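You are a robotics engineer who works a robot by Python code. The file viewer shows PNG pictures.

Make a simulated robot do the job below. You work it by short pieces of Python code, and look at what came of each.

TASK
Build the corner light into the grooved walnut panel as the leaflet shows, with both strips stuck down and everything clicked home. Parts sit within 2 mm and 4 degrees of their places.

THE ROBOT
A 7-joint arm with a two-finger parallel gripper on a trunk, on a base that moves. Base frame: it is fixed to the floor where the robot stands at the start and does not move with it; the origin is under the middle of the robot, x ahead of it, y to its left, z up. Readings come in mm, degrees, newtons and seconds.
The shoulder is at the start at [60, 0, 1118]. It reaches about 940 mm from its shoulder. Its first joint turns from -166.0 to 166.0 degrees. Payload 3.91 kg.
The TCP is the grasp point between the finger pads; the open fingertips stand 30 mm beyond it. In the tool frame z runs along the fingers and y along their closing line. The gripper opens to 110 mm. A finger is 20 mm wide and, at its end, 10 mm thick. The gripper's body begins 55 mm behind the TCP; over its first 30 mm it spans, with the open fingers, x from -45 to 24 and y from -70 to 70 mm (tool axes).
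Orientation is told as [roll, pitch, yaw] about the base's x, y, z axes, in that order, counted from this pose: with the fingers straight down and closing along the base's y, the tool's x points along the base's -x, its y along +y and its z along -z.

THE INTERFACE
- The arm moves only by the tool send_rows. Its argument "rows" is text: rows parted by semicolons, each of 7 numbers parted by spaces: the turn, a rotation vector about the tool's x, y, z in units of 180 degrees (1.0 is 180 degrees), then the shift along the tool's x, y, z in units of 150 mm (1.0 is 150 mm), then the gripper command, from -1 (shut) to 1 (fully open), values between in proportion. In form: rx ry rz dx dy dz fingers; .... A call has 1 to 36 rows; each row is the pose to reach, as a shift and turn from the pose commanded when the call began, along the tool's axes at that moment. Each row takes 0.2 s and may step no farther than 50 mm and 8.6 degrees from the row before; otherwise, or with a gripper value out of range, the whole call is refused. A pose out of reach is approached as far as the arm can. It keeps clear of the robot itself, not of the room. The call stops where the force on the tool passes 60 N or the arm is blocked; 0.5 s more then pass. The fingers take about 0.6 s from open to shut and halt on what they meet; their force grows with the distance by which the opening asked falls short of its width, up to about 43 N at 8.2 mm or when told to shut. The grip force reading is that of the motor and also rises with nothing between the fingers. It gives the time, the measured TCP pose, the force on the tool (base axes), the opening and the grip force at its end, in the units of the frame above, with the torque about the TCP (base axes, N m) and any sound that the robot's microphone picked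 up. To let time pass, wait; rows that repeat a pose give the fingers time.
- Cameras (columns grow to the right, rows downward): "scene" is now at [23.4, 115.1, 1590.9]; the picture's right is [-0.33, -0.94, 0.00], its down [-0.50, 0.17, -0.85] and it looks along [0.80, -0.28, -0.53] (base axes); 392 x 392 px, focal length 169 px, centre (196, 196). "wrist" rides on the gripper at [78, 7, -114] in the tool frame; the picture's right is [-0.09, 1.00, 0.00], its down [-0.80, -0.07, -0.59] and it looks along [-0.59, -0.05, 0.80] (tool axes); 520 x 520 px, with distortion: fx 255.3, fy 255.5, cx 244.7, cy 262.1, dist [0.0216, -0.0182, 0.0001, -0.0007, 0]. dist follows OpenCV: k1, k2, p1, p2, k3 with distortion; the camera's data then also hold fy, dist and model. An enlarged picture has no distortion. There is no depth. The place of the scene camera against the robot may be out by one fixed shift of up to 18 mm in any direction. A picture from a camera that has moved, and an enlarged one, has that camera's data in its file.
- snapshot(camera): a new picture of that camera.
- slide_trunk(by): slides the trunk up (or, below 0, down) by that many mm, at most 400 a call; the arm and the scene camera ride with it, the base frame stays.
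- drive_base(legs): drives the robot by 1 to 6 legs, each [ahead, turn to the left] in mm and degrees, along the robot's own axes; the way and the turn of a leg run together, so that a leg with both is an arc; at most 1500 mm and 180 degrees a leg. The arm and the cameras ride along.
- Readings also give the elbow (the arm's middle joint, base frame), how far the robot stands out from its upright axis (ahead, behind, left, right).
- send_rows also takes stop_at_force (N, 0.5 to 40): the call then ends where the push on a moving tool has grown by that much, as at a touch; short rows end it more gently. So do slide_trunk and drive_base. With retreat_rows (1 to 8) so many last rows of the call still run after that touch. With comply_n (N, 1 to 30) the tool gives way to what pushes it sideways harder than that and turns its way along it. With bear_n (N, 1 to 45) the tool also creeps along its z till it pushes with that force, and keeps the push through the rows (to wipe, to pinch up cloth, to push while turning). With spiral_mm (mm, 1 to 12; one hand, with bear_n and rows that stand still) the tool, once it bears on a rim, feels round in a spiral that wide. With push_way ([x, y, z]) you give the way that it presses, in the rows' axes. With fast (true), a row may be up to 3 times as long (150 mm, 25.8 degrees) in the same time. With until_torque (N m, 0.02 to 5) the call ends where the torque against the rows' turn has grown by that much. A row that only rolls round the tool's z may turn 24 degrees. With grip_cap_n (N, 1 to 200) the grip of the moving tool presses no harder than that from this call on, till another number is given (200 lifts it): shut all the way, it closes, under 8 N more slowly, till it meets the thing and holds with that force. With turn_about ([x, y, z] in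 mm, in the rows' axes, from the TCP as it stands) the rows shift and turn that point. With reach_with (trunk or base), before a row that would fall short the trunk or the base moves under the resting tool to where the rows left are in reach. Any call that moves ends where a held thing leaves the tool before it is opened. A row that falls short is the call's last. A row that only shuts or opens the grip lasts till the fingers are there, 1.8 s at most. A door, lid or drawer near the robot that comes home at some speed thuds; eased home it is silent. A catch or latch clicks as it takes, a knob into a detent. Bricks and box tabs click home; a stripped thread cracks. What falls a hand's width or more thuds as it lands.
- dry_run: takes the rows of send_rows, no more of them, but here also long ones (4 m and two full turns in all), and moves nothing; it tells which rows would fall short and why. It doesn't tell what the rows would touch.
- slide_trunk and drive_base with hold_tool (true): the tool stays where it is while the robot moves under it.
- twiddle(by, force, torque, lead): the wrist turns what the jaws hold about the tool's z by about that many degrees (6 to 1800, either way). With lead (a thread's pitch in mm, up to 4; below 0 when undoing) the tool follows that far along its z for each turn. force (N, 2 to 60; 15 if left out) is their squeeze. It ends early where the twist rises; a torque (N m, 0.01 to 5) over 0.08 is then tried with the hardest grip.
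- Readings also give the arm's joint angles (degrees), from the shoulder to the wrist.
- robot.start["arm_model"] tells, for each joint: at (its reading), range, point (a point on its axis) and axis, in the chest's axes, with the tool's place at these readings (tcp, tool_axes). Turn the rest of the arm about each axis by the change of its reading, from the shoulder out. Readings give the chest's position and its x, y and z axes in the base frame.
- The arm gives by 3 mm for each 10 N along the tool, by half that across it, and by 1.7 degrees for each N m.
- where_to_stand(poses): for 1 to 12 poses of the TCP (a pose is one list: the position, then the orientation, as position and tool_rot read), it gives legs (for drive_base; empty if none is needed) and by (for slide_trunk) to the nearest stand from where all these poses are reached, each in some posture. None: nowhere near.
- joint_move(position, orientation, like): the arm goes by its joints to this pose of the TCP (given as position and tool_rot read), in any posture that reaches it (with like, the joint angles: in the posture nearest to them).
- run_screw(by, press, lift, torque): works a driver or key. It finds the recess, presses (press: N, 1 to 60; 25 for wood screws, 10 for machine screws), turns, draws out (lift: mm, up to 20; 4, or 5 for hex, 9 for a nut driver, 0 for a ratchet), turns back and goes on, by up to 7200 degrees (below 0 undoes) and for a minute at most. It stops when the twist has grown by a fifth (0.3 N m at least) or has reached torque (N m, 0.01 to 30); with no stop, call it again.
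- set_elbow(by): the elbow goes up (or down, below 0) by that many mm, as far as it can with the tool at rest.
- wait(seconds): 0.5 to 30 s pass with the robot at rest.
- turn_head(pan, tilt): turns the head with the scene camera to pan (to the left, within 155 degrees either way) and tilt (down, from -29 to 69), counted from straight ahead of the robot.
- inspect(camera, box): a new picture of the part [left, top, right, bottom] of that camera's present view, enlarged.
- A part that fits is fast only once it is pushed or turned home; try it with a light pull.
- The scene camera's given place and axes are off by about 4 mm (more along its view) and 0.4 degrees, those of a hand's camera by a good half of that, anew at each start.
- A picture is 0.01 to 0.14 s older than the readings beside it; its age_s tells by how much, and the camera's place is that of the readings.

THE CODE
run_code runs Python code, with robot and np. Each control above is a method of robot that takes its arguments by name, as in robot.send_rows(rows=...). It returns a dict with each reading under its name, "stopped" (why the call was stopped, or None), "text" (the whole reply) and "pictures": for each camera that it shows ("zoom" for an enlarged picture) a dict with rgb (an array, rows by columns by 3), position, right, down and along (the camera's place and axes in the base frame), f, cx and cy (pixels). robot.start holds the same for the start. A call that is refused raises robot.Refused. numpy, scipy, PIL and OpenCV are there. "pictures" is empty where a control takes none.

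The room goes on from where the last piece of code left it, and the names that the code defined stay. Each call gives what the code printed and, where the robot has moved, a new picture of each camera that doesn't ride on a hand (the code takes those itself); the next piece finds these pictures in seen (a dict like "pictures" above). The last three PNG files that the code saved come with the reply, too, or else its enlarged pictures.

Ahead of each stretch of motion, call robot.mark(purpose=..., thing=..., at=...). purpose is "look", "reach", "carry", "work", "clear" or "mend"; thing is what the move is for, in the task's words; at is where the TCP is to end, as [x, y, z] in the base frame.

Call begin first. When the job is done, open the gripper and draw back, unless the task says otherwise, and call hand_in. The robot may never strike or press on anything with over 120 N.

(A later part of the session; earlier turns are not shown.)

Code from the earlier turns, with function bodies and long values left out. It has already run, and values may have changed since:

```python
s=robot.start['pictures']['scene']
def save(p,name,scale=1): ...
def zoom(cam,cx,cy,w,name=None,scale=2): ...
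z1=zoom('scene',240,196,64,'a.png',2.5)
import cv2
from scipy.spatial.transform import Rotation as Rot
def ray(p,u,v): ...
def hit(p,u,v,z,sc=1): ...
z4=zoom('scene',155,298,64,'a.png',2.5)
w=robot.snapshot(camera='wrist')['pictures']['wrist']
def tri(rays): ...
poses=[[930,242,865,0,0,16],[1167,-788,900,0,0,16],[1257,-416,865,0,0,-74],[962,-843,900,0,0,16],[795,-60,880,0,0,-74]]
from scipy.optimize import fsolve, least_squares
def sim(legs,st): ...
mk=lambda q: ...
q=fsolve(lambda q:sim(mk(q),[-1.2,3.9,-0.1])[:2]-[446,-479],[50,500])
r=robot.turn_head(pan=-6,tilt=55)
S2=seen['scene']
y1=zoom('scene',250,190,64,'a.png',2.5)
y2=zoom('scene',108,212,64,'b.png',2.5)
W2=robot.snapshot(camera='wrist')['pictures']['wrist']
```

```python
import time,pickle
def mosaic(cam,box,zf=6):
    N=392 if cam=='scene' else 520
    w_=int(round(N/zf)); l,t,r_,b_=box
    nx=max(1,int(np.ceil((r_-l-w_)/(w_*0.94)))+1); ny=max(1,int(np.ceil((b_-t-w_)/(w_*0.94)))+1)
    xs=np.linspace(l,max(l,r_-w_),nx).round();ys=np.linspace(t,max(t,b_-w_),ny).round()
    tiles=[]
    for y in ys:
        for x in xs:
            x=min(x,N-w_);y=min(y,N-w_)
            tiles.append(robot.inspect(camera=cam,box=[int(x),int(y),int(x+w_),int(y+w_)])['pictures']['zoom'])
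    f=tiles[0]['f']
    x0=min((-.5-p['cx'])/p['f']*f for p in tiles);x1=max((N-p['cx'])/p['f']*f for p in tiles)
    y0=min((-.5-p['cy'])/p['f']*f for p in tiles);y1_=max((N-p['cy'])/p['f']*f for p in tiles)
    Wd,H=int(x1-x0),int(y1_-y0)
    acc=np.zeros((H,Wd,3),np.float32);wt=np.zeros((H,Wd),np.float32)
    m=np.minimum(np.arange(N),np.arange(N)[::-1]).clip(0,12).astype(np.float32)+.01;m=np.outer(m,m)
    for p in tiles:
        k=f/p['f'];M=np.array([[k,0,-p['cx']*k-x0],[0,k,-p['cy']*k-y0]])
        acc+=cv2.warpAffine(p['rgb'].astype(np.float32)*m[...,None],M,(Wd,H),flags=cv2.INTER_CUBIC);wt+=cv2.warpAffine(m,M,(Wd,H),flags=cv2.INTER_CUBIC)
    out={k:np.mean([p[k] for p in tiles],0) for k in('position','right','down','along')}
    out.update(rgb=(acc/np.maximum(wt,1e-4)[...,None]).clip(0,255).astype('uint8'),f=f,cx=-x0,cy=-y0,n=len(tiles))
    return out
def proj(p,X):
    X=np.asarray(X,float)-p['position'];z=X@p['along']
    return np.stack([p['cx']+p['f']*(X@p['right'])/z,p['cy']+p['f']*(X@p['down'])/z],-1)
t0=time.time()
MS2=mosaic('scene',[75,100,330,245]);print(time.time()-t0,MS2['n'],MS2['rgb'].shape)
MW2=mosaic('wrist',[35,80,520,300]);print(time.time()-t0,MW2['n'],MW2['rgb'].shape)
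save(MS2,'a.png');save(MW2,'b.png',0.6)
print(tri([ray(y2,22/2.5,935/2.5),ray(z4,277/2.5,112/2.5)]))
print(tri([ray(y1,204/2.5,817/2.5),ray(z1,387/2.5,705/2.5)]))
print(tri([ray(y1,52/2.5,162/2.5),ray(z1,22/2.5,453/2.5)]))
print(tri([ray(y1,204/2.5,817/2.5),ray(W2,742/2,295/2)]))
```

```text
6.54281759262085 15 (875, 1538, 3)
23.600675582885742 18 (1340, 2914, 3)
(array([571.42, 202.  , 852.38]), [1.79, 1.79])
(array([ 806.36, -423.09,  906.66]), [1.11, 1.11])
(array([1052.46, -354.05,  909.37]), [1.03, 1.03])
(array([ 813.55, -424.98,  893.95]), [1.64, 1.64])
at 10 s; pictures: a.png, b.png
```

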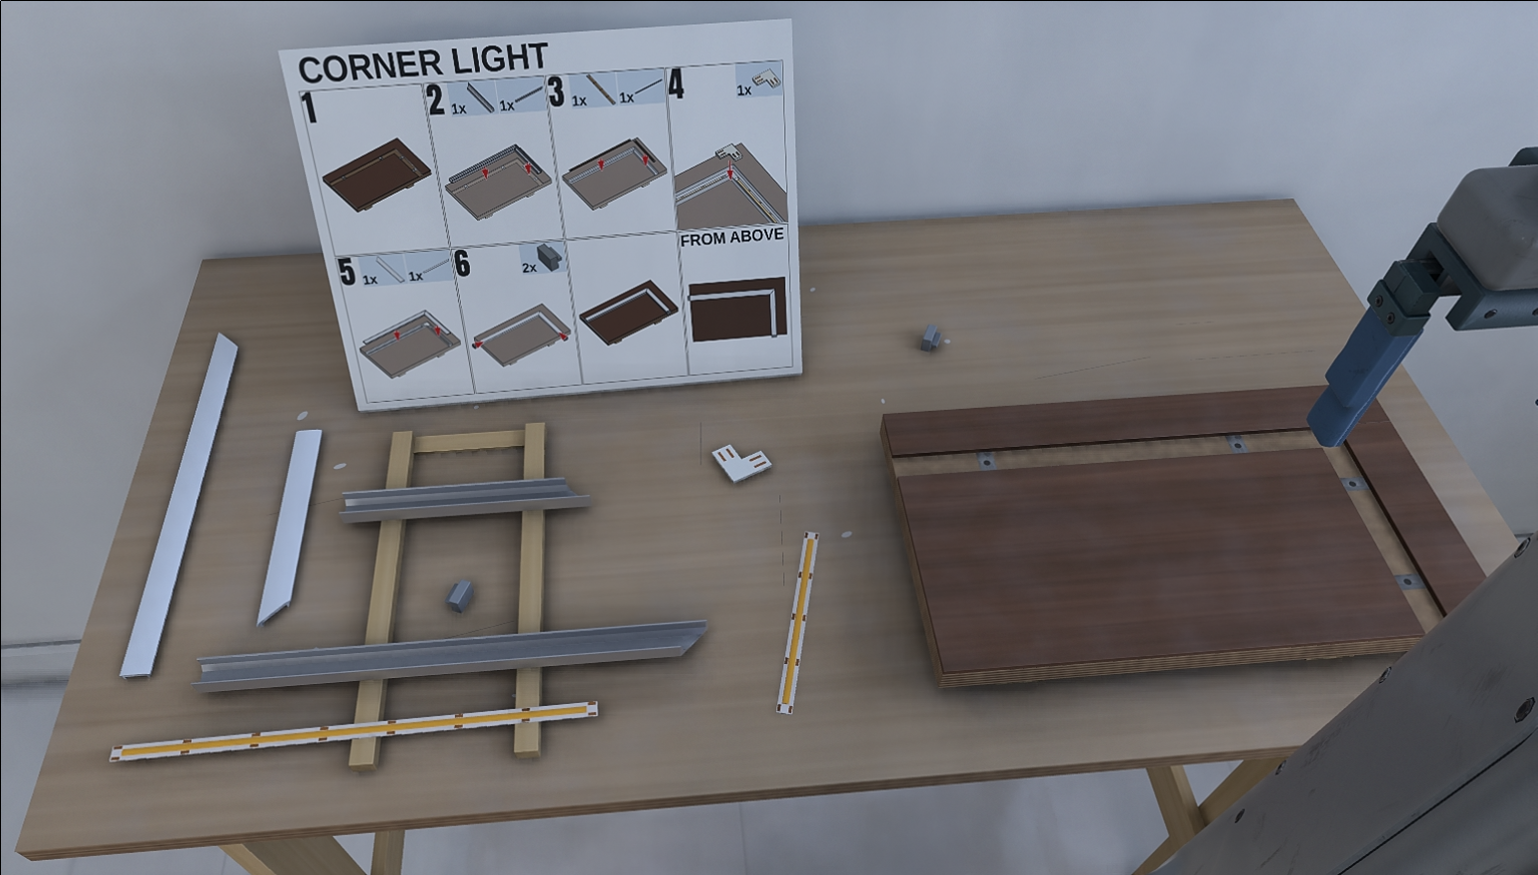

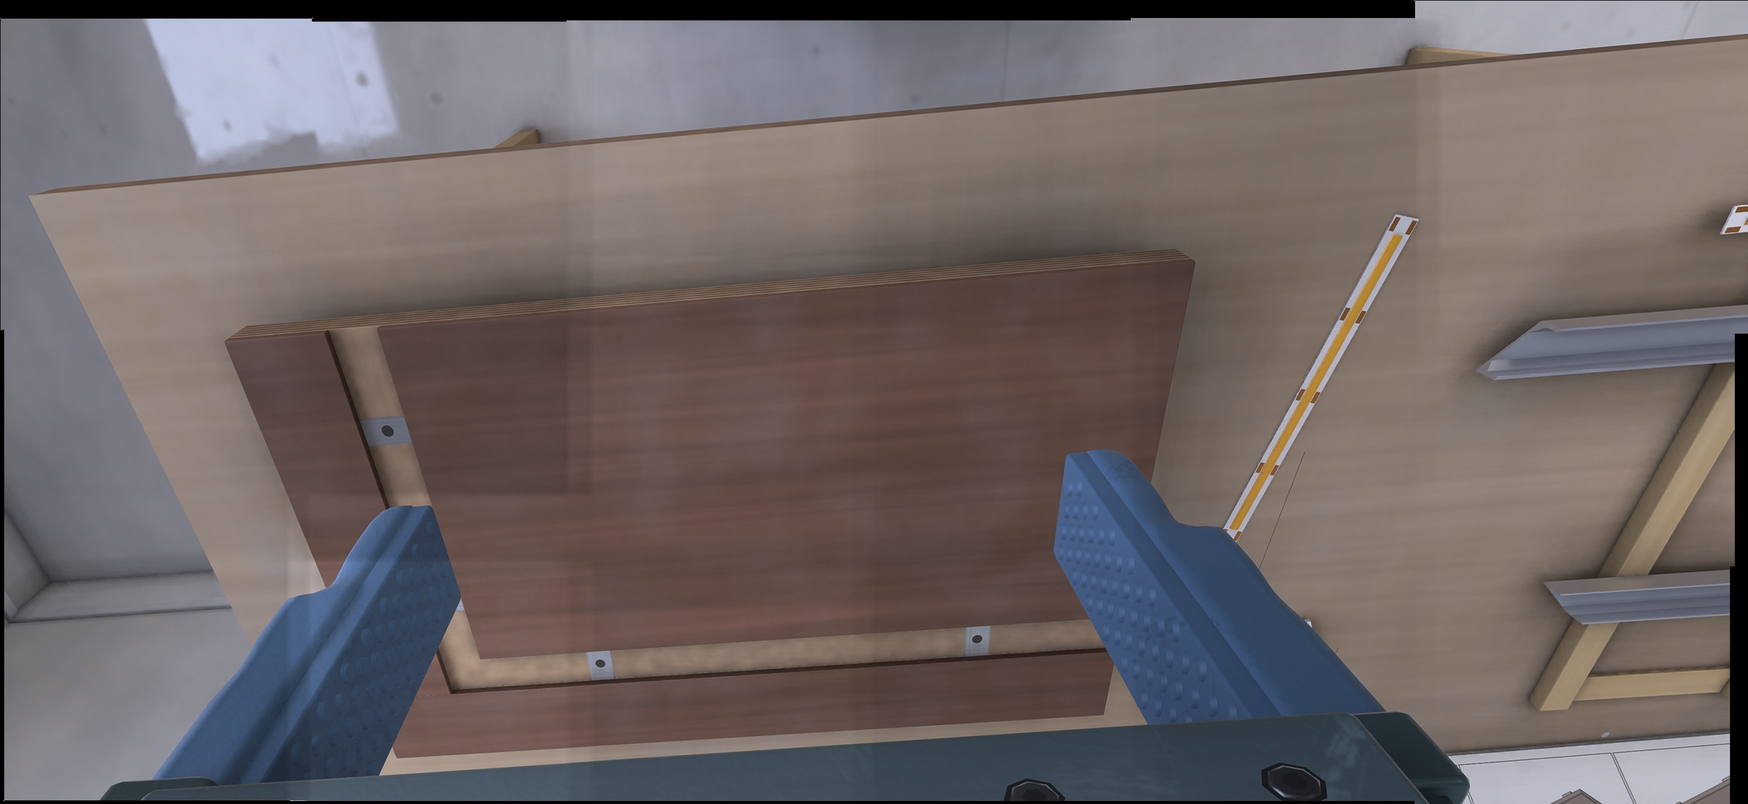

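```python
ch=np.array([449.6,-476.6,0]);ax=np.array([[0.9581,0.2864,0],[-0.2864,0.9581,0],[0,0,1]])
for z in (800,850,900,950,1000):
    print(z,[ax@(hit(S2,u,v,z)-ch) for u,v in [(168,259),(169,386),(307,369),(290,314),(245,252)]], hit(s,139,388,z))
print('table edge',[ax@(hit(MS2,u,v,855)-ch) for u,v in [(15,850),(1300,745)]],[ax@(hit(MW2,u,v,855,.6)-ch) for u,v in [(29,195),(1740,40)]])
```

```text
800 [array([213.39, 240.92, 800.  ]), array([-162.2,  241.2,  800. ]), array([-170.28, -193.41,  800.  ]), array([ -27.46, -199.77,  800.  ]), array([208.41, -96.59, 800.  ])] [205.47 240.59 800.  ]
850 [array([199.68, 234.3 , 850.  ]), array([-150.95,  234.56,  850.  ]), array([-158.5 , -171.17,  850.  ]), array([ -25.16, -177.11,  850.  ]), array([195.03, -80.79, 850.  ])] [193.96 232.66 850.  ]
900 [array([185.96, 227.67, 900.  ]), array([-139.71,  227.91,  900.  ]), array([-146.71, -148.94,  900.  ]), array([ -22.87, -154.45,  900.  ]), array([181.65, -64.99, 900.  ])] [182.45 224.72 900.  ]
950 [array([172.25, 221.04, 950.  ]), array([-128.46,  221.27,  950.  ]), array([-134.93, -126.7 ,  950.  ]), array([ -20.58, -131.79,  950.  ]), array([168.27, -49.18, 950.  ])] [170.94 216.79 950.  ]
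1000 [array([ 158.54,  214.42, 1000.  ]), array([-117.21,  214.62, 1000.  ]), array([-123.15, -104.46, 1000.  ]), array([ -18.29, -109.13, 1000.  ]), array([ 154.88,  -33.38, 1000.  ])] [ 159.43  208.86 1000.  ]
table edge [array([312.69, 615.12, 855.  ]), array([ 297.35, -317.69,  855.  ])] [array([ 298.65, -565.31,  855.  ]), array([305.05, 167.56, 855.  ])]
at 10 s; pictures: none, as the robot has not moved
```

```python
from PIL import ImageDraw
def crop(p,cx,cy,w_,h_=None,out=1000,name=None):
    h_=h_ or w_;k=out/w_
    M=np.array([[k,0,-(cx-w_/2)*k],[0,k,-(cy-h_/2)*k]])
    q=dict(p);q['rgb']=cv2.warpAffine(p['rgb'],M,(out,int(h_*k)),flags=cv2.INTER_CUBIC)
    q['f']=p['f']*k;q['cx']=p['cx']*k+M[0,2];q['cy']=p['cy']*k+M[1,2]
    if name: save(q,name)
    return q
crop(MW2,1560/.6,350/.6,320,200,1200,'a.png');crop(MW2,1610/.6,600/.6,260,160,1200,'b.png');crop(MW2,370/.6,380/.6,300,260,1000,'c.png');
```

```text
at 10 s; pictures: a.png, b.png, c.png
```

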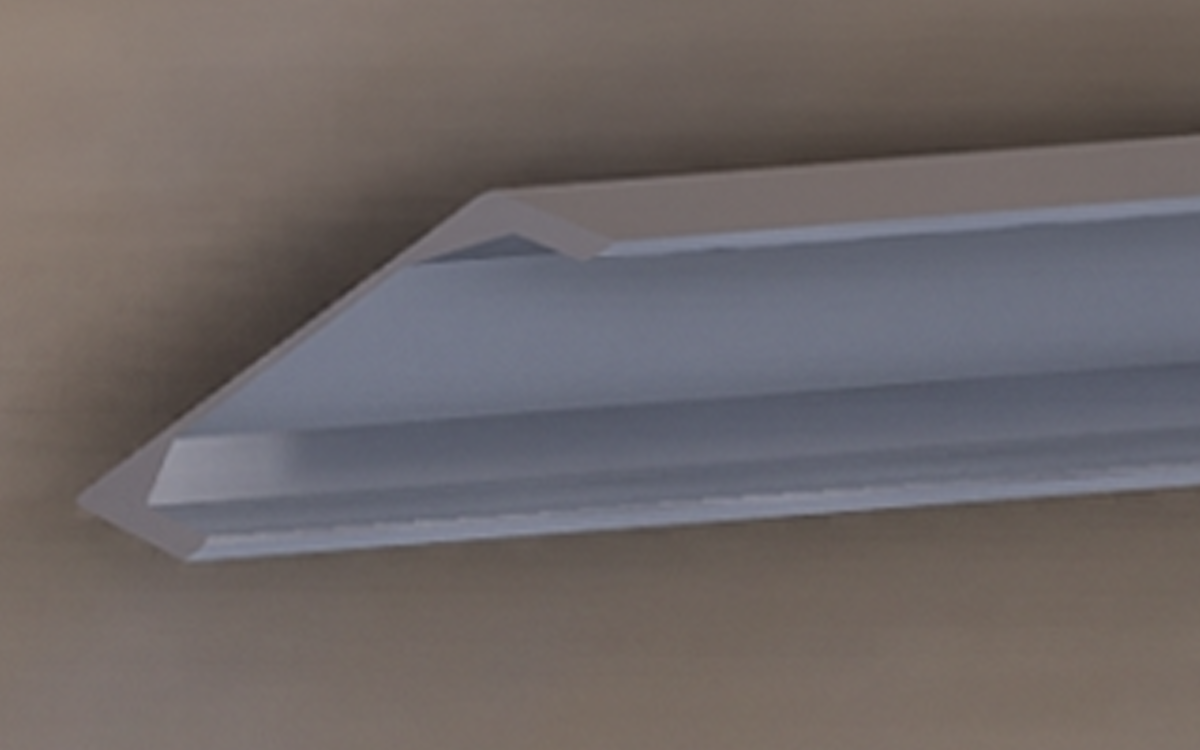

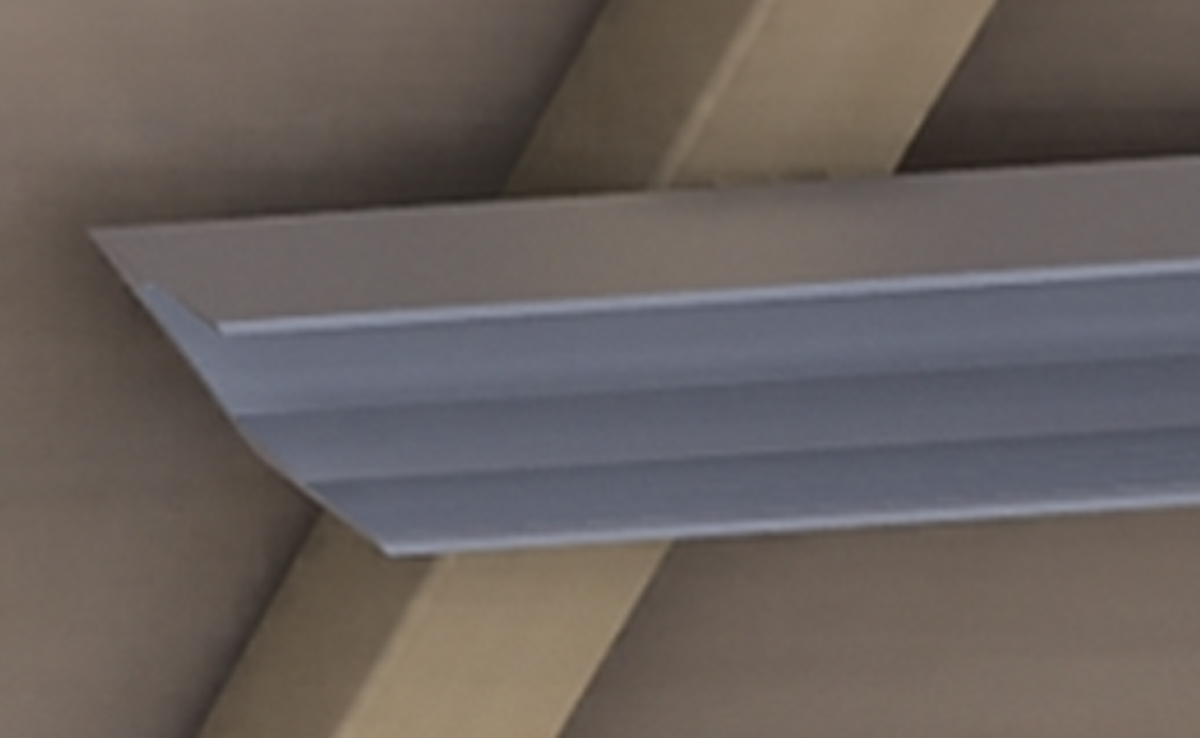

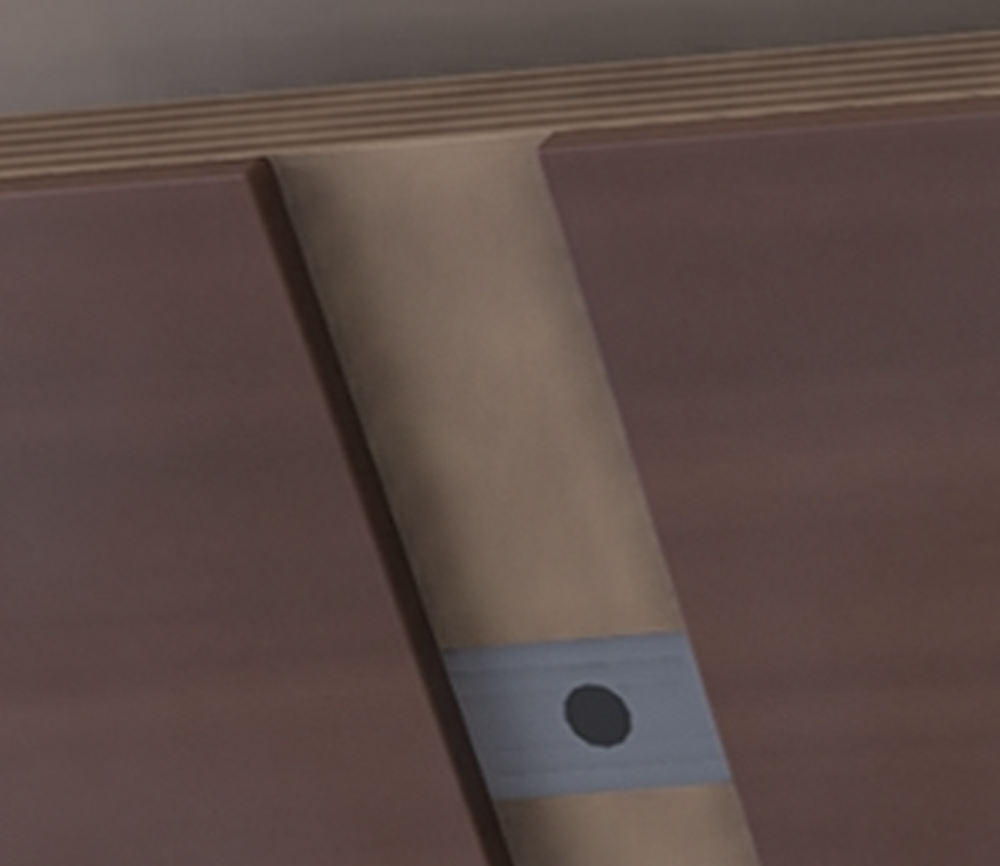

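```python
R0=np.diag([-1.,1,-1])
def RM(rpy): return Rot.from_euler('xyz',rpy,degrees=True).as_matrix()@R0
def RPY(R): return Rot.from_matrix(R@R0).as_euler('xyz',degrees=True)
def tag(m,r):
    m['tcp']=np.array(r['position'],float);m['rot']=np.array(r['tool_rot'],float);m['q']=np.array(r['joint angles']);m['width']=r['width'];return m
tag(MW2,r);tag(MS2,r)
robot.mark(purpose='reach',thing='long channel',at=[909,-594,1196])
r=robot.drive_base(legs=[[75,0]]);print(r['text']);LAST=r
MS3=tag(mosaic('scene',[65,105,345,265]),r)
MW3=tag(mosaic('wrist',[20,50,520,295]),r)
save(MS3,'a.png');save(MW3,'b.png',0.6)
```

```text
clock: 11.3
position: [909.9, -594.2, 1195.5]
tool_rot: [0.0, 0.0, 16.7]
contact_force: [-0.1, 0.8, 0.6]
torque: [0.02, 0.0, 0.0]
width: 110.0
gripper_force: 0.1
joint angles: [-13.3, -2.8, -53.8, 113.9, -2.4, 67.7, -39.5]
elbow: [597.4, -465.0, 1499.9]
trunk travel left (down, up): [-563.0, 47.0]
robot x, y, heading: [525.2, -452.6, 16.8]
stands out: [385.0, 254.0, 258.0, 315.0]
chest position: [522.6, -454.4, 1117.8]
chest axes: [[0.9577, 0.2878, 0.0003], [-0.2878, 0.9577, 0.0], [-0.0003, -0.0001, 1.0]]
head pan, tilt: [-5.9, 55.1]
at 11 s; pictures: scene, a.png, b.png
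```

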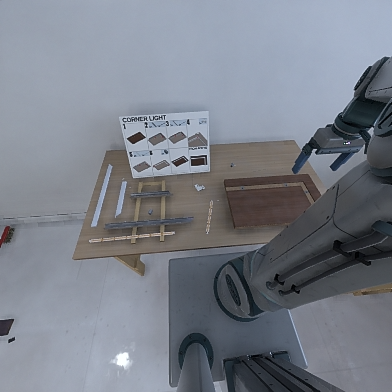

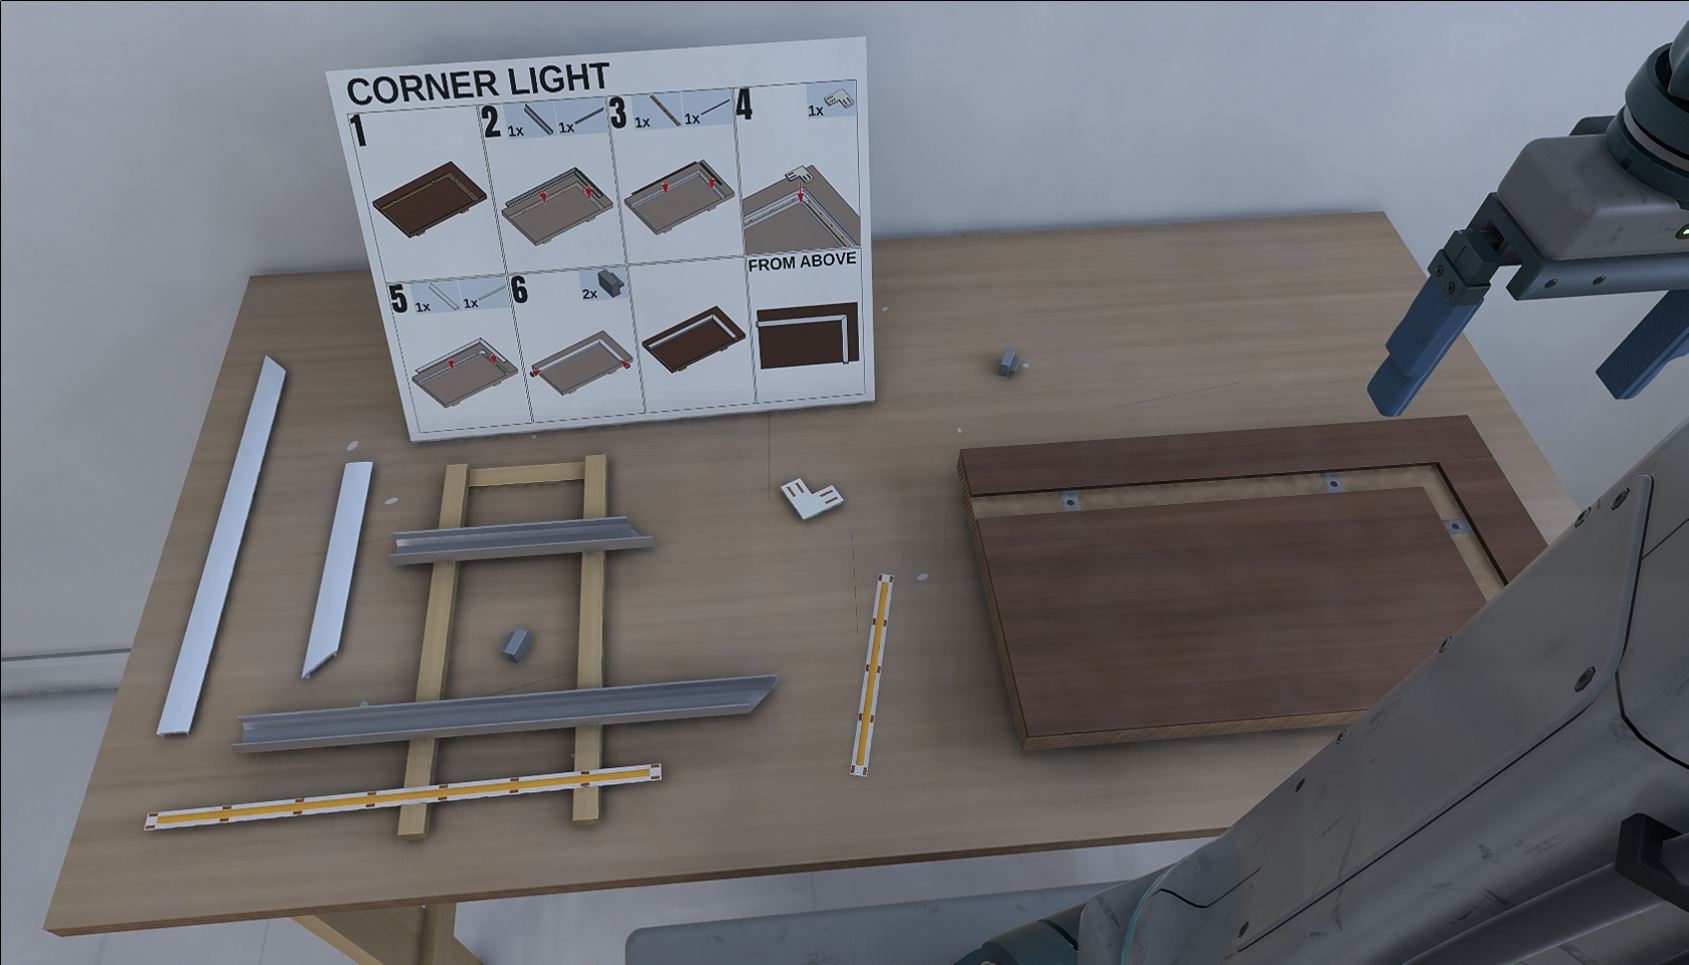

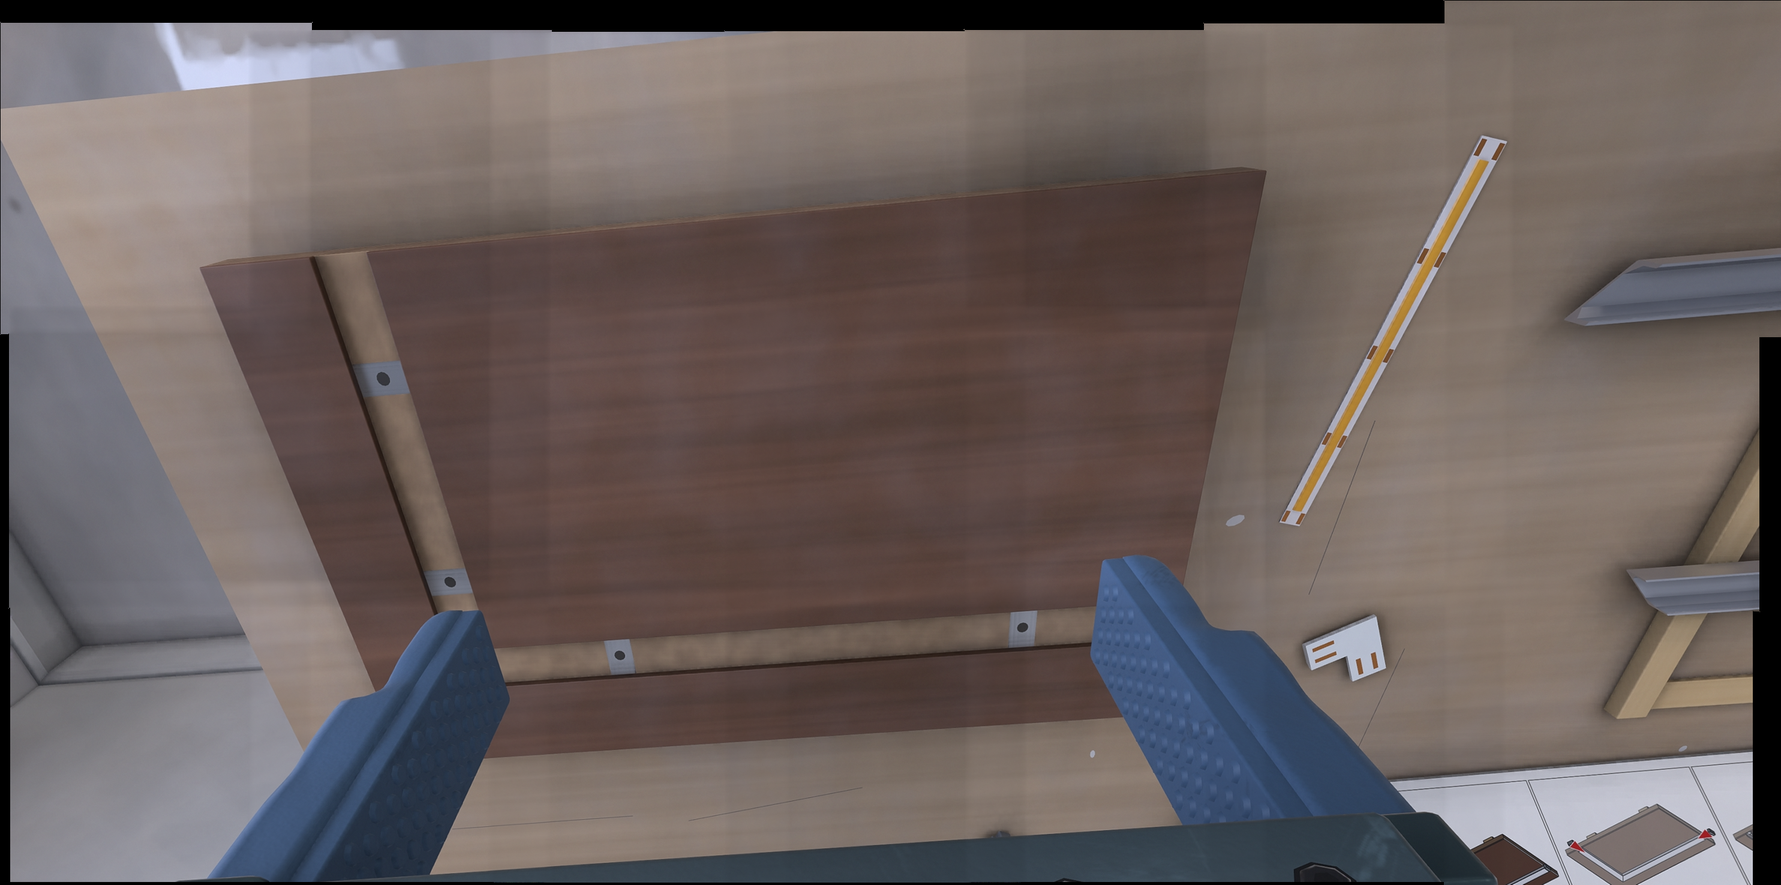

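```python
from scipy.spatial.transform import Slerp
from scipy.interpolate import PchipInterpolator
TH=15.9;O_=np.array([568.,198,0]);RT=Rot.from_euler('z',TH,degrees=True).as_matrix()
T2B=lambda x:np.asarray(x,float)@RT.T+O_
B2T=lambda x:(np.asarray(x,float)-O_)@RT
def RP(psi,pitch=0,roll=0): return RM([roll,pitch,psi+TH])
g_of=lambda wmm:float(np.clip(wmm/55-1,-1,1))
GRIP=110.
def here(r=None):
    r=r or LAST; e=r['tool_rot']; return np.r_[B2T(r['position']),(e[2]-TH+180)%360-180,e[1],e[0]]
def full(p): return np.r_[np.array(p,float),np.zeros(6-len(p))]
def rows_txt(poses,grips,base):
    p0=T2B(base[:3]);Rb=RP(*base[3:]);out=[]
    for p,g in zip(poses,grips):
        rv=Rot.from_matrix(Rb.T@RP(*p[3:])).as_rotvec()/np.pi; d=Rb.T@(T2B(p[:3])-p0)/150
        out.append(' '.join('%.5f'%x for x in [*rv,*d,g_of(g)]))
    return '; '.join(out)
def path(pts,v=38,wdeg=8.0,blend=35,nmin=2):
    # rounded polyline in (a,b,z,psi,pitch,roll), eased at both ends
    pts=[full(p) for p in pts];k=v/wdeg
    dist=lambda x,y:max(np.linalg.norm(x[:3]-y[:3]),k*np.linalg.norm(x[3:]-y[3:]),1e-6)
    D=[pts[0]]
    for i in range(1,len(pts)-1):
        d0,d1=dist(pts[i-1],pts[i]),dist(pts[i],pts[i+1])
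        A_=pts[i]+(pts[i-1]-pts[i])*min(.5,blend/d0);B_=pts[i]+(pts[i+1]-pts[i])*min(.5,blend/d1)
        D+=[(1-t)**2*A_+2*t*(1-t)*pts[i]+t*t*B_ for t in np.linspace(0,1,15)]
    D.append(pts[-1]);D=np.array(D)
    s_=np.r_[0,np.cumsum([dist(D[i],D[i+1]) for i in range(len(D)-1)])]
    n=nmin
    while True:
        wts=np.ones(n);wts[0]=.5;wts[-1]=.25
        if n>3: wts[-2]=.65
        if s_[-1]/wts.sum()*wts.max()<=v:break
        n+=1
    t=np.cumsum(wts)/wts.sum()*s_[-1]
    return np.stack([np.interp(t,s_,D[:,j]) for j in range(6)],1)
def brief(r):
    ex=[l for l in r['text'].split('\n') if not l.startswith(('clock','position','tool_rot','contact_force','torque','width','gripper_force','joint angles','elbow','trunk travel','robot x','stands out','chest','head pan'))]
    print('t',r['clock'],'T',here(r),'F',np.array(r['contact_force'])@RT,'M',np.array(r['torque'])@RT,'w',r['width'],'gf',r['gripper_force'],'q',r['joint angles'],'stopped',r['stopped'],ex)
CMD=None
def send(poses,grips,base=None,**kw):
    global LAST,CMD,GRIP
    base=CMD if base is None else base
    if np.isscalar(grips):grips=[grips]*len(poses)
    poses=[full(p) for p in poses]
    r=robot.send_rows(rows=rows_txt(poses,grips,base),**kw);LAST=r;CMD=np.array(poses[-1]);GRIP=grips[-1];brief(r)
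    if r['stopped']: CMD=cur()
    return r
def cur():
    h=here()
    if CMD is not None: h[3]+=360*round((CMD[3]-h[3])/360)
    return h
def go(*pts,grip=None,base=None,v=38,wdeg=8.0,blend=35,dry=False,nmin=2,**kw):
    base=cur() if base is None else base
    P=path([base,*pts],v,wdeg,blend,nmin);G=[GRIP if grip is None else grip]*len(P)
    if dry: print(len(P),robot.dry_run(rows=rows_txt(P,G,base))['text']);return
    return send(P,G,base,**kw)
def mark(purpose,thing,p): robot.mark(purpose=purpose,thing=thing,at=[round(float(x),1) for x in T2B(p[:3])])
def H(p,u,v,z,sc=1): return B2T(hit(p,u,v,z,sc))
print(here())
for n,pts,z in [('lch',[(232,743),(238,716),(777,676),(752,703)],885),('sch',[(388,554),(394,532),(627,517),(653,536)],885),('lcov',[(157,734),(189,733),(266,355),(286,372)],861),('scov',[(346,463),(372,462),(302,677),(337,651)],861),('cap',[(516,645),(1009,362)],863),('panel',[(961,450),(1025,737),(1467,415),(1437,462),(1423,487),(971,493),(977,518)],900),('leaflet',[(412,439),(875,400)],856)]:
    print(n,[H(MS3,u,v,z)[:2] for u,v in pts])
go([215,-640,1080,-40],[140,-380,1030,-80],[125,-298,905,-90],dry=True)
for p in ([290,-55,887,0],[260,-55,887,0],[280,-1075,930,0],[465,-750,887,-20]):
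    print(p,robot.dry_run(rows=rows_txt([full(p)],[110],here()))['text'])
```

```text
[ 111.79 -855.56 1195.5     0.8     0.      0.  ]
lch [array([ 114.87, -108.61]), array([ 135.81, -108.24]), array([ 133.64, -495.19]), array([ 113.43, -475.44])]
sch [array([ 269.58, -195.97]), array([ 291.1 , -197.85]), array([ 289.59, -385.13]), array([ 268.57, -406.03])]
lcov [array([139.03, -39.1 ]), array([137.76, -62.28]), array([531.79, -38.72]), array([507.13, -62.06])]
scov [array([ 389.15, -135.99]), array([ 388.29, -158.57]), array([ 177.46, -136.39]), array([ 198.05, -159.16])]
cap [array([ 189.97, -297.06]), array([ 457.85, -741.28])]
panel [array([ 323.61, -665.22]), array([  63.37, -661.53]), array([  323.93, -1105.19]), array([  275.75, -1055.97]), array([  251.29, -1032.73]), array([ 277.81, -664.91]), array([ 252.44, -664.88])]
leaflet [array([ 416.8 , -188.25]), array([ 427.17, -609.89])]
20 every row is in reach
[290, -55, 887, 0] every row is in reach
[260, -55, 887, 0] every row is in reach
[280, -1075, 930, 0] every row is in reach
[465, -750, 887, -20] every row is in reach
at 11 s; pictures: scene
```

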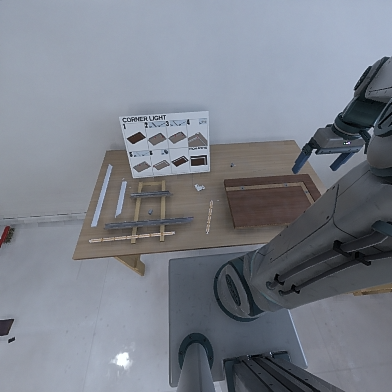

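```python
mark('reach','long channel',[125,-297,905])
r=go([210,-700,1115,-24],grip=80)
MW4=tag(mosaic('wrist',[0,30,520,295]),r)
save(MW4,'b.png',0.6)
```

```text
t 13.2 T [ 209.1  -699.76 1116.1   -24.1    -0.2    -0.2 ] F [-0.69 -0.95  0.6 ] M [0.02 0.03 0.  ] w 79.8 gf 0.1 q [-23.7, 6.9, -39.9, 119.8, 5.1, 54.9, 5.9] stopped None ["joints allow a turn about the tool's z of: [230.0, -180.0]"]
at 13 s; pictures: scene, b.png
```

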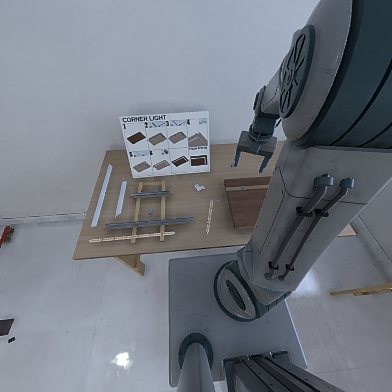

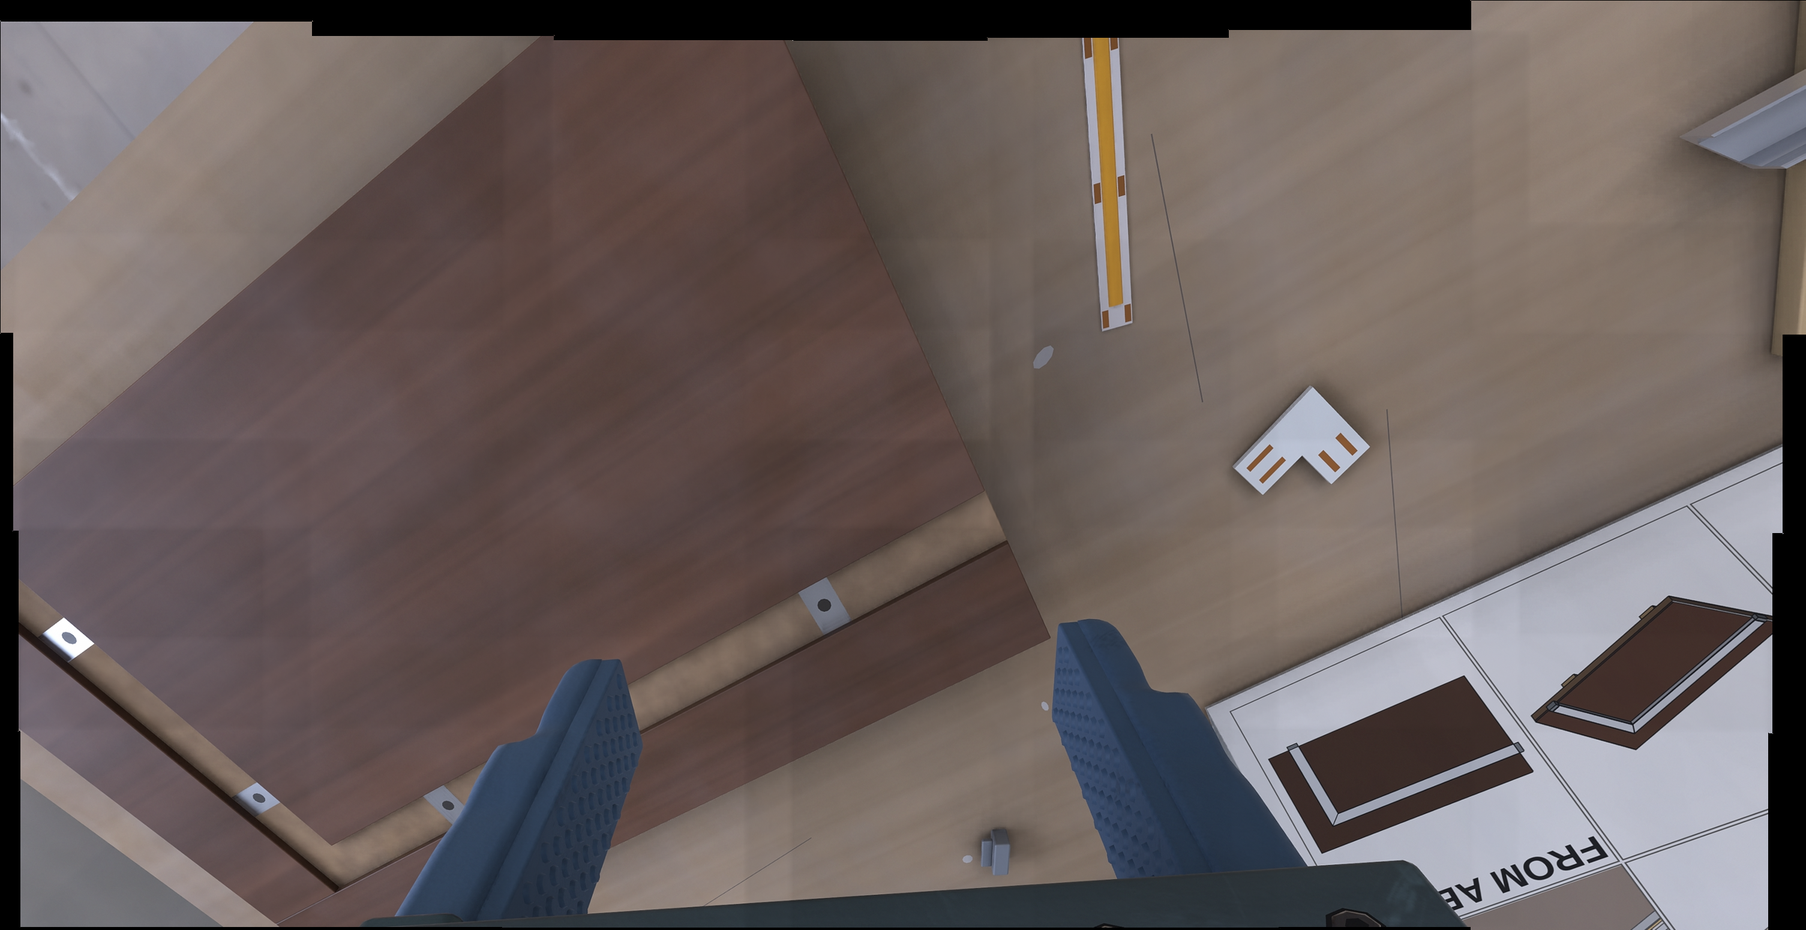

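```python
r=go([160,-425,1055,-78],grip=60)
MW5=tag(mosaic('wrist',[0,0,520,295]),r)
save(MW5,'b.png',0.6)
```

```text
t 15.7 T [ 160.25 -424.44 1055.6   -77.7     0.1     0.  ] F [-0.76 -0.1  -0.5 ] M [-0.01 -0.01  0.02] w 60.1 gf 0.0 q [-55.4, 11.2, -28.2, 125.8, 7.7, 44.6, 100.7] stopped None ["joints allow a turn about the tool's z of: [130.0, -280.0]"]
at 16 s; pictures: scene, b.png
```

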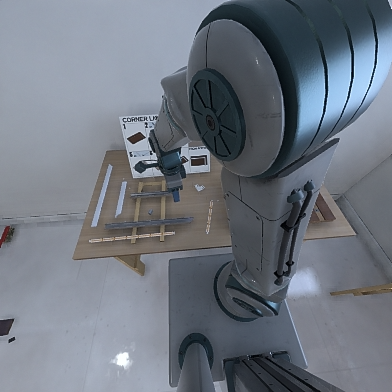

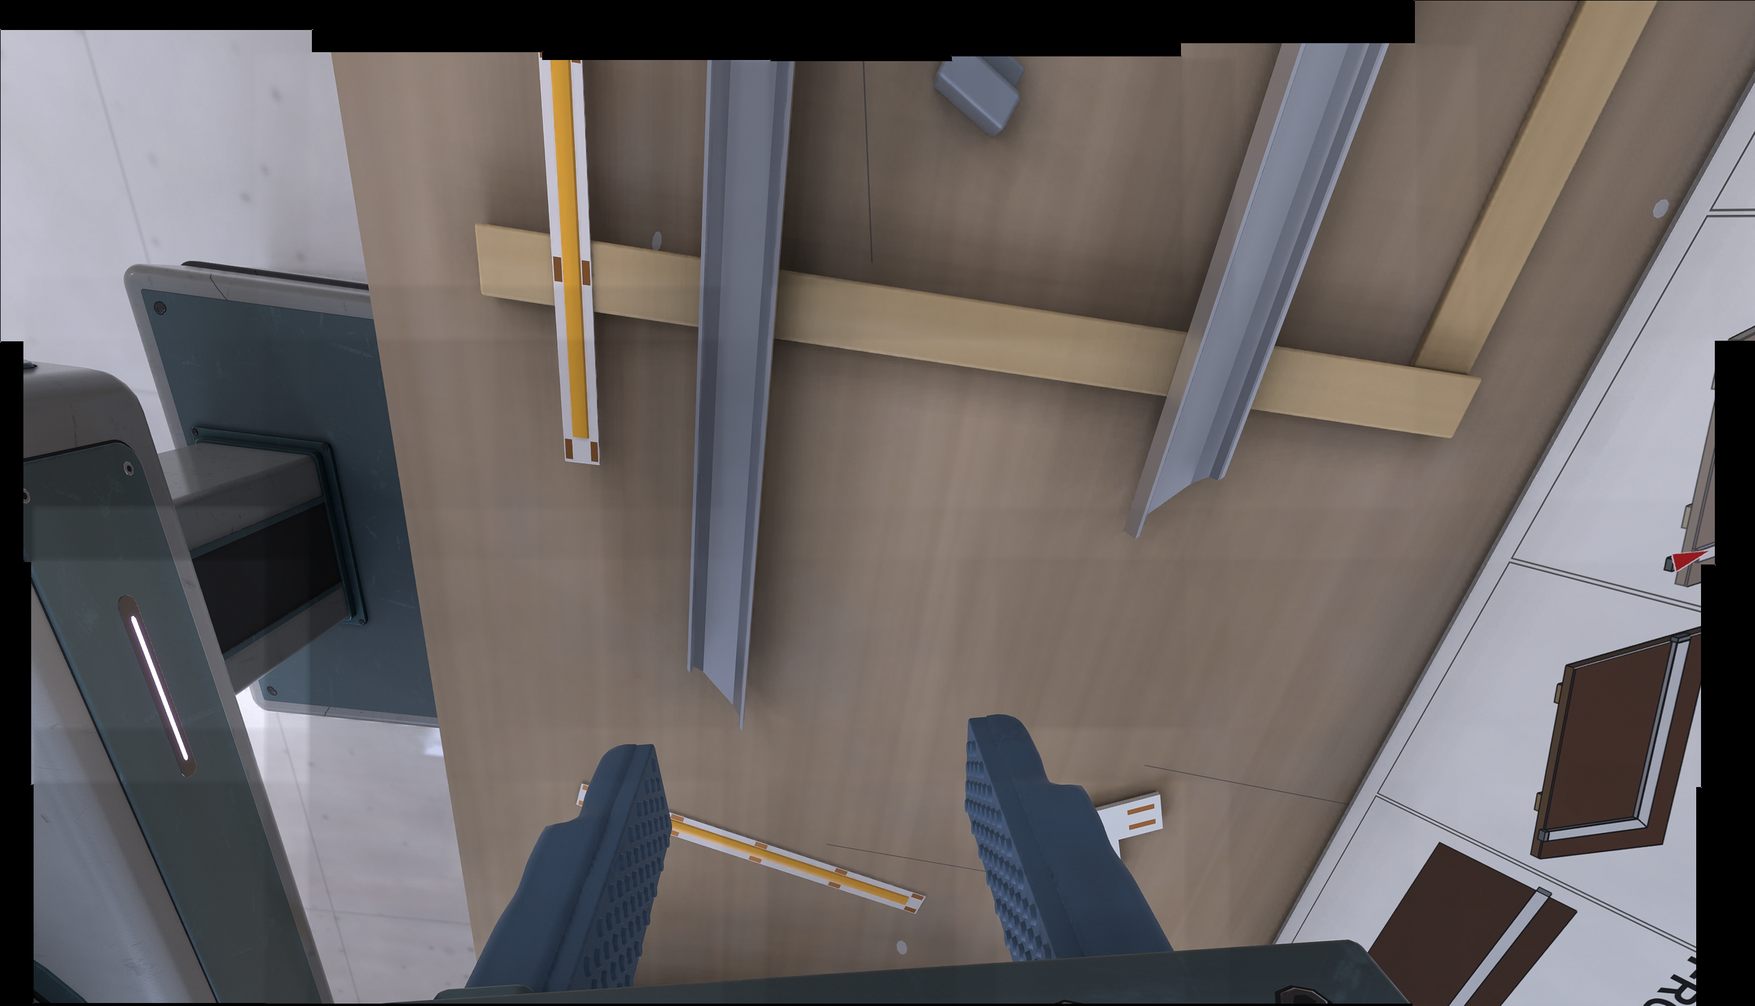

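```python
from scipy import ndimage as ndi
def blob(p,u,v,rad=30):
    u0,v0=int(round(u)),int(round(v));im=cv2.GaussianBlur(p['rgb'][max(v0-rad,0):v0+rad+1,max(u0-rad,0):u0+rad+1].astype(np.float32),(0,0),.7)
    cu,cv_=u0-max(u0-rad,0),v0-max(v0-rad,0)
    c=im[cv_,cu];d=np.linalg.norm(im-c,axis=2)
    th=22
    for it in range(3):
        lab,_=ndi.label(d<th);m=lab==lab[cv_,cu]
        c=np.median(im[ndi.binary_erosion(m) if m.sum()>25 else m],0);d=np.linalg.norm(im-c,axis=2)
        ring=ndi.binary_dilation(m,iterations=3)&~ndi.binary_dilation(m,iterations=2)
        if not ring.any():break
        th=max(min(.5*np.percentile(d[ring],35),45),d[cv_,cu]+1)
    yy,xx=np.nonzero(m);return np.array([xx.mean()+u0-cu,yy.mean()+v0-cv_]),int(m.sum())
V={'W2':MW2,'W3':MW3,'W4':MW4,'W5':MW5,'S2':MS2,'S3':MS3}
OBS={}
def addobs(vn,d,sc=1,ref=True,rad=35):
    for k,(u,v) in d.items():
        if ref:
            x,n=blob(V[vn],u/sc,v/sc,rad if vn[0]=='W' else 12)
            if np.linalg.norm(x-[u/sc,v/sc])>3.2/sc*.8: print('bad',vn,k,x-[u/sc,v/sc],n);continue
        else: x=np.array([u/sc,v/sc])
        OBS[vn,k]=x
addobs('W2',dict(L1=(977,638),L2=(600,663),K2=(387,431),C=(1607,735),s0r=(1395,224),s0l=(1410,227),s1r=(1345,314),s1l=(1360,316),s2r=(1300,395),s2l=(1314,398),s3r=(1260,467),s3l=(1273,470)),.6)
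addobs('W3',dict(L1=(1022,627),L2=(620,655),K1=(450,581),K2=(383,378),A=(1235,520),B=(1092,753),C=(1683,748),s0r=(1480,147),s0l=(1498,151),s1r=(1423,256),s1l=(1440,260),s2r=(1371,352),s2l=(1387,355),s3r=(1327,438),s3l=(1342,441),s4r=(1286,516),s4l=(1299,518),c1=(1324,647),c2=(1327,658),c3=(1359,666),c4=(1374,661)),.6)
addobs('W4',dict(L1=(824,605),L2=(447,805),K1=(259,798),K2=(69,638),A=(1043,357),B=(1045,706),E=(967,859),s3r=(1097,193),s3l=(1121,186),s4r=(1105,319),s4l=(1128,313),c1=(1259,458),c2=(1272,470),c3=(1328,461),c4=(1346,444)),.6)
addobs('W5',dict(A=(902,947),C=(1660,208),D=(657,240),s2r=(755,859),s2l=(761,845),s3r=(834,885),s3l=(841,871),s4r=(910,909),s4l=(917,896),c3=(1142,824),c4=(1141,809),l0n=(569,448),l0f=(594,451),l1n=(557,269),l1f=(586,272)),.6)
addobs('S3',dict(L1=(1070,501),L2=(1334,483),K1=(1455,526),A=(922,577),B=(959,430),C=(534,436),E=(1026,365)))
addobs('S2',dict(L1=(987,462),L2=(1238,445),K1=(1353,484),K2=(1408,581),A=(846,534),B=(883,401),C=(475,407),E=(948,341)))
CAL={'W':np.zeros(6),'S':np.zeros(6)}
def corr(p,c,n=np.zeros(6)):
    Rc=np.stack([p['right'],p['down'],p['along']],1);U,_,Vt=np.linalg.svd(Rc);Rc=U@Vt
    pos=p['position']+Rc@c[:3];R2=Rc@Rot.from_rotvec(np.radians(c[3:])).as_matrix()
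    Rn=Rot.from_rotvec(np.radians(n[3:])).as_matrix();R2=Rn@R2;pos=pos+n[:3]
    q=dict(p);q.update(position=pos,right=R2[:,0],down=R2[:,1],along=R2[:,2]);return q
SAMEZ=[['L1','L2','K1','K2'],['A','B','C','D','E','F','G'],['c1','c2','c3','c4'],[f's{i}{s_}' for i in range(5) for s_ in 'rl'],[f'l{i}{s_}' for i in range(8) for s_ in 'nf']]
def BA(sp=.25,sr=.05,verbose=True):
    global PT,CV,NV
    cnt={}
    for vn,k in OBS:cnt.setdefault(k,[]).append(vn)
    ks=[k for k in cnt if len(cnt[k])>1];vs=sorted({vn for vn,k in OBS})
    X0=np.array([tri([ray(V[vn],*OBS[vn,k]) for vn in cnt[k]])[0] for k in ks])
    def unpack(x): return {'W':x[:6],'S':x[6:12]},x[12:12+6*len(vs)].reshape(-1,6),x[12+6*len(vs):].reshape(-1,3)
    def res(x,det=False):
        c,n,X=unpack(x);out=[];dd={}
        for i,vn in enumerate(vs):
            q=corr(V[vn],c[vn[0]],n[i]);idx=[j for j,k in enumerate(ks) if (vn,k) in OBS]
            if not idx: continue
            e=proj(q,X[idx])-np.array([OBS[vn,ks[j]] for j in idx]);out.append(e.ravel()/.6);dd[vn]=(round(float(np.sqrt((e**2).mean())),2),ks[idx[np.abs(e).max(1).argmax()]],round(float(np.abs(e).max()),1))
        if det:return dd
        out+=[c['W'][:3]/2,c['W'][3:]/.25,c['S'][:3]/12,c['S'][3:]/.4,(n[:,:3]/sp).ravel(),(n[:,3:]/sr).ravel()]
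        for g in SAMEZ:
            z=np.array([X[ks.index(k),2] for k in g if k in ks])
            if len(z)>1: out.append((z-z.mean())/.15)
        return np.concatenate(out)
    sol=least_squares(res,np.r_[np.zeros(12+6*len(vs)),X0.ravel()],x_scale='jac')
    c,n,X=unpack(sol.x);CAL.update(c);PT={k:B2T(x) for k,x in zip(ks,X)};NV=dict(zip(vs,n))
    CV={vn:corr(V[vn],c[vn[0]],n[i]) for i,vn in enumerate(vs)}
    if verbose:
        sd=np.sqrt(np.diag(np.linalg.inv(sol.jac.T@sol.jac)))
        print('cost',sol.cost,len(sol.fun)-len(sol.x),c,'sd',sd[:12]);print(res(sol.x,True));print(NV);print(PT)
BA()
```

```text
cost 21.357589254356125 102 {'W': array([-0.44,  0.03, -0.4 , -0.2 ,  0.14,  0.12]), 'S': array([-1.24,  1.35, 15.39, -0.41, -0.22, -0.21])} sd [0.9  1.41 1.68 0.07 0.07 0.1  2.16 2.73 2.22 0.15 0.12 0.11]
{'S2': (0.08, 'E', 0.3), 'S3': (0.08, 'B', 0.2), 'W2': (0.11, 'C', 0.2), 'W3': (0.44, 's4l', 1.8), 'W4': (0.31, 's4l', 1.1), 'W5': (0.15, 'A', 0.3)}
{'S2': array([ 0.01,  0.01, -0.01,  0.01,  0.  ,  0.01]), 'S3': array([-0.  , -0.01, -0.  , -0.01,  0.  , -0.  ]), 'W2': array([-0.02, -0.1 ,  0.09, -0.01, -0.01, -0.05]), 'W3': array([-0.01,  0.14, -0.1 , -0.01,  0.01,  0.04]), 'W4': array([ 0.03, -0.08,  0.02,  0.02, -0.02, -0.  ]), 'W5': array([-0.  ,  0.03, -0.  ,  0.  , -0.01,  0.01])}
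{'L1': array([ 269.09, -740.25,  878.66]), 'L2': array([ 269.61, -960.25,  878.69]), 'K2': array([  119.91, -1040.59,   878.68]), 'C': array([ 413.55, -291.79,  836.78]), 's0r': array([  71.07, -549.8 ,  837.82]), 's0l': array([  73.27, -541.39,  837.82]), 's1r': array([ 111.76, -560.31,  837.82]), 's1l': array([ 113.9 , -551.9 ,  837.83]), 's2r': array([ 152.44, -570.79,  837.85]), 's2l': array([ 154.59, -562.43,  837.87]), 's3r': array([ 193.12, -581.32,  837.85]), 's3l': array([ 195.28, -572.91,  837.85]), 'K1': array([  219.9 , -1040.34,   878.68]), 'A': array([ 234.74, -618.27,  836.72]), 'B': array([ 388.8 , -676.33,  836.75]), 's4r': array([ 233.81, -591.82,  837.83]), 's4l': array([ 235.93, -583.58,  837.65]), 'c1': array([ 315.09, -551.41,  842.49]), 'c2': array([ 323.03, -547.62,  842.61]), 'c3': array([ 330.91, -525.64,  842.46]), 'c4': array([ 327.33, -517.93,  842.47]), 'E': array([ 464.5 , -754.19,  836.76])}
at 16 s; pictures: none, as the robot has not moved
```

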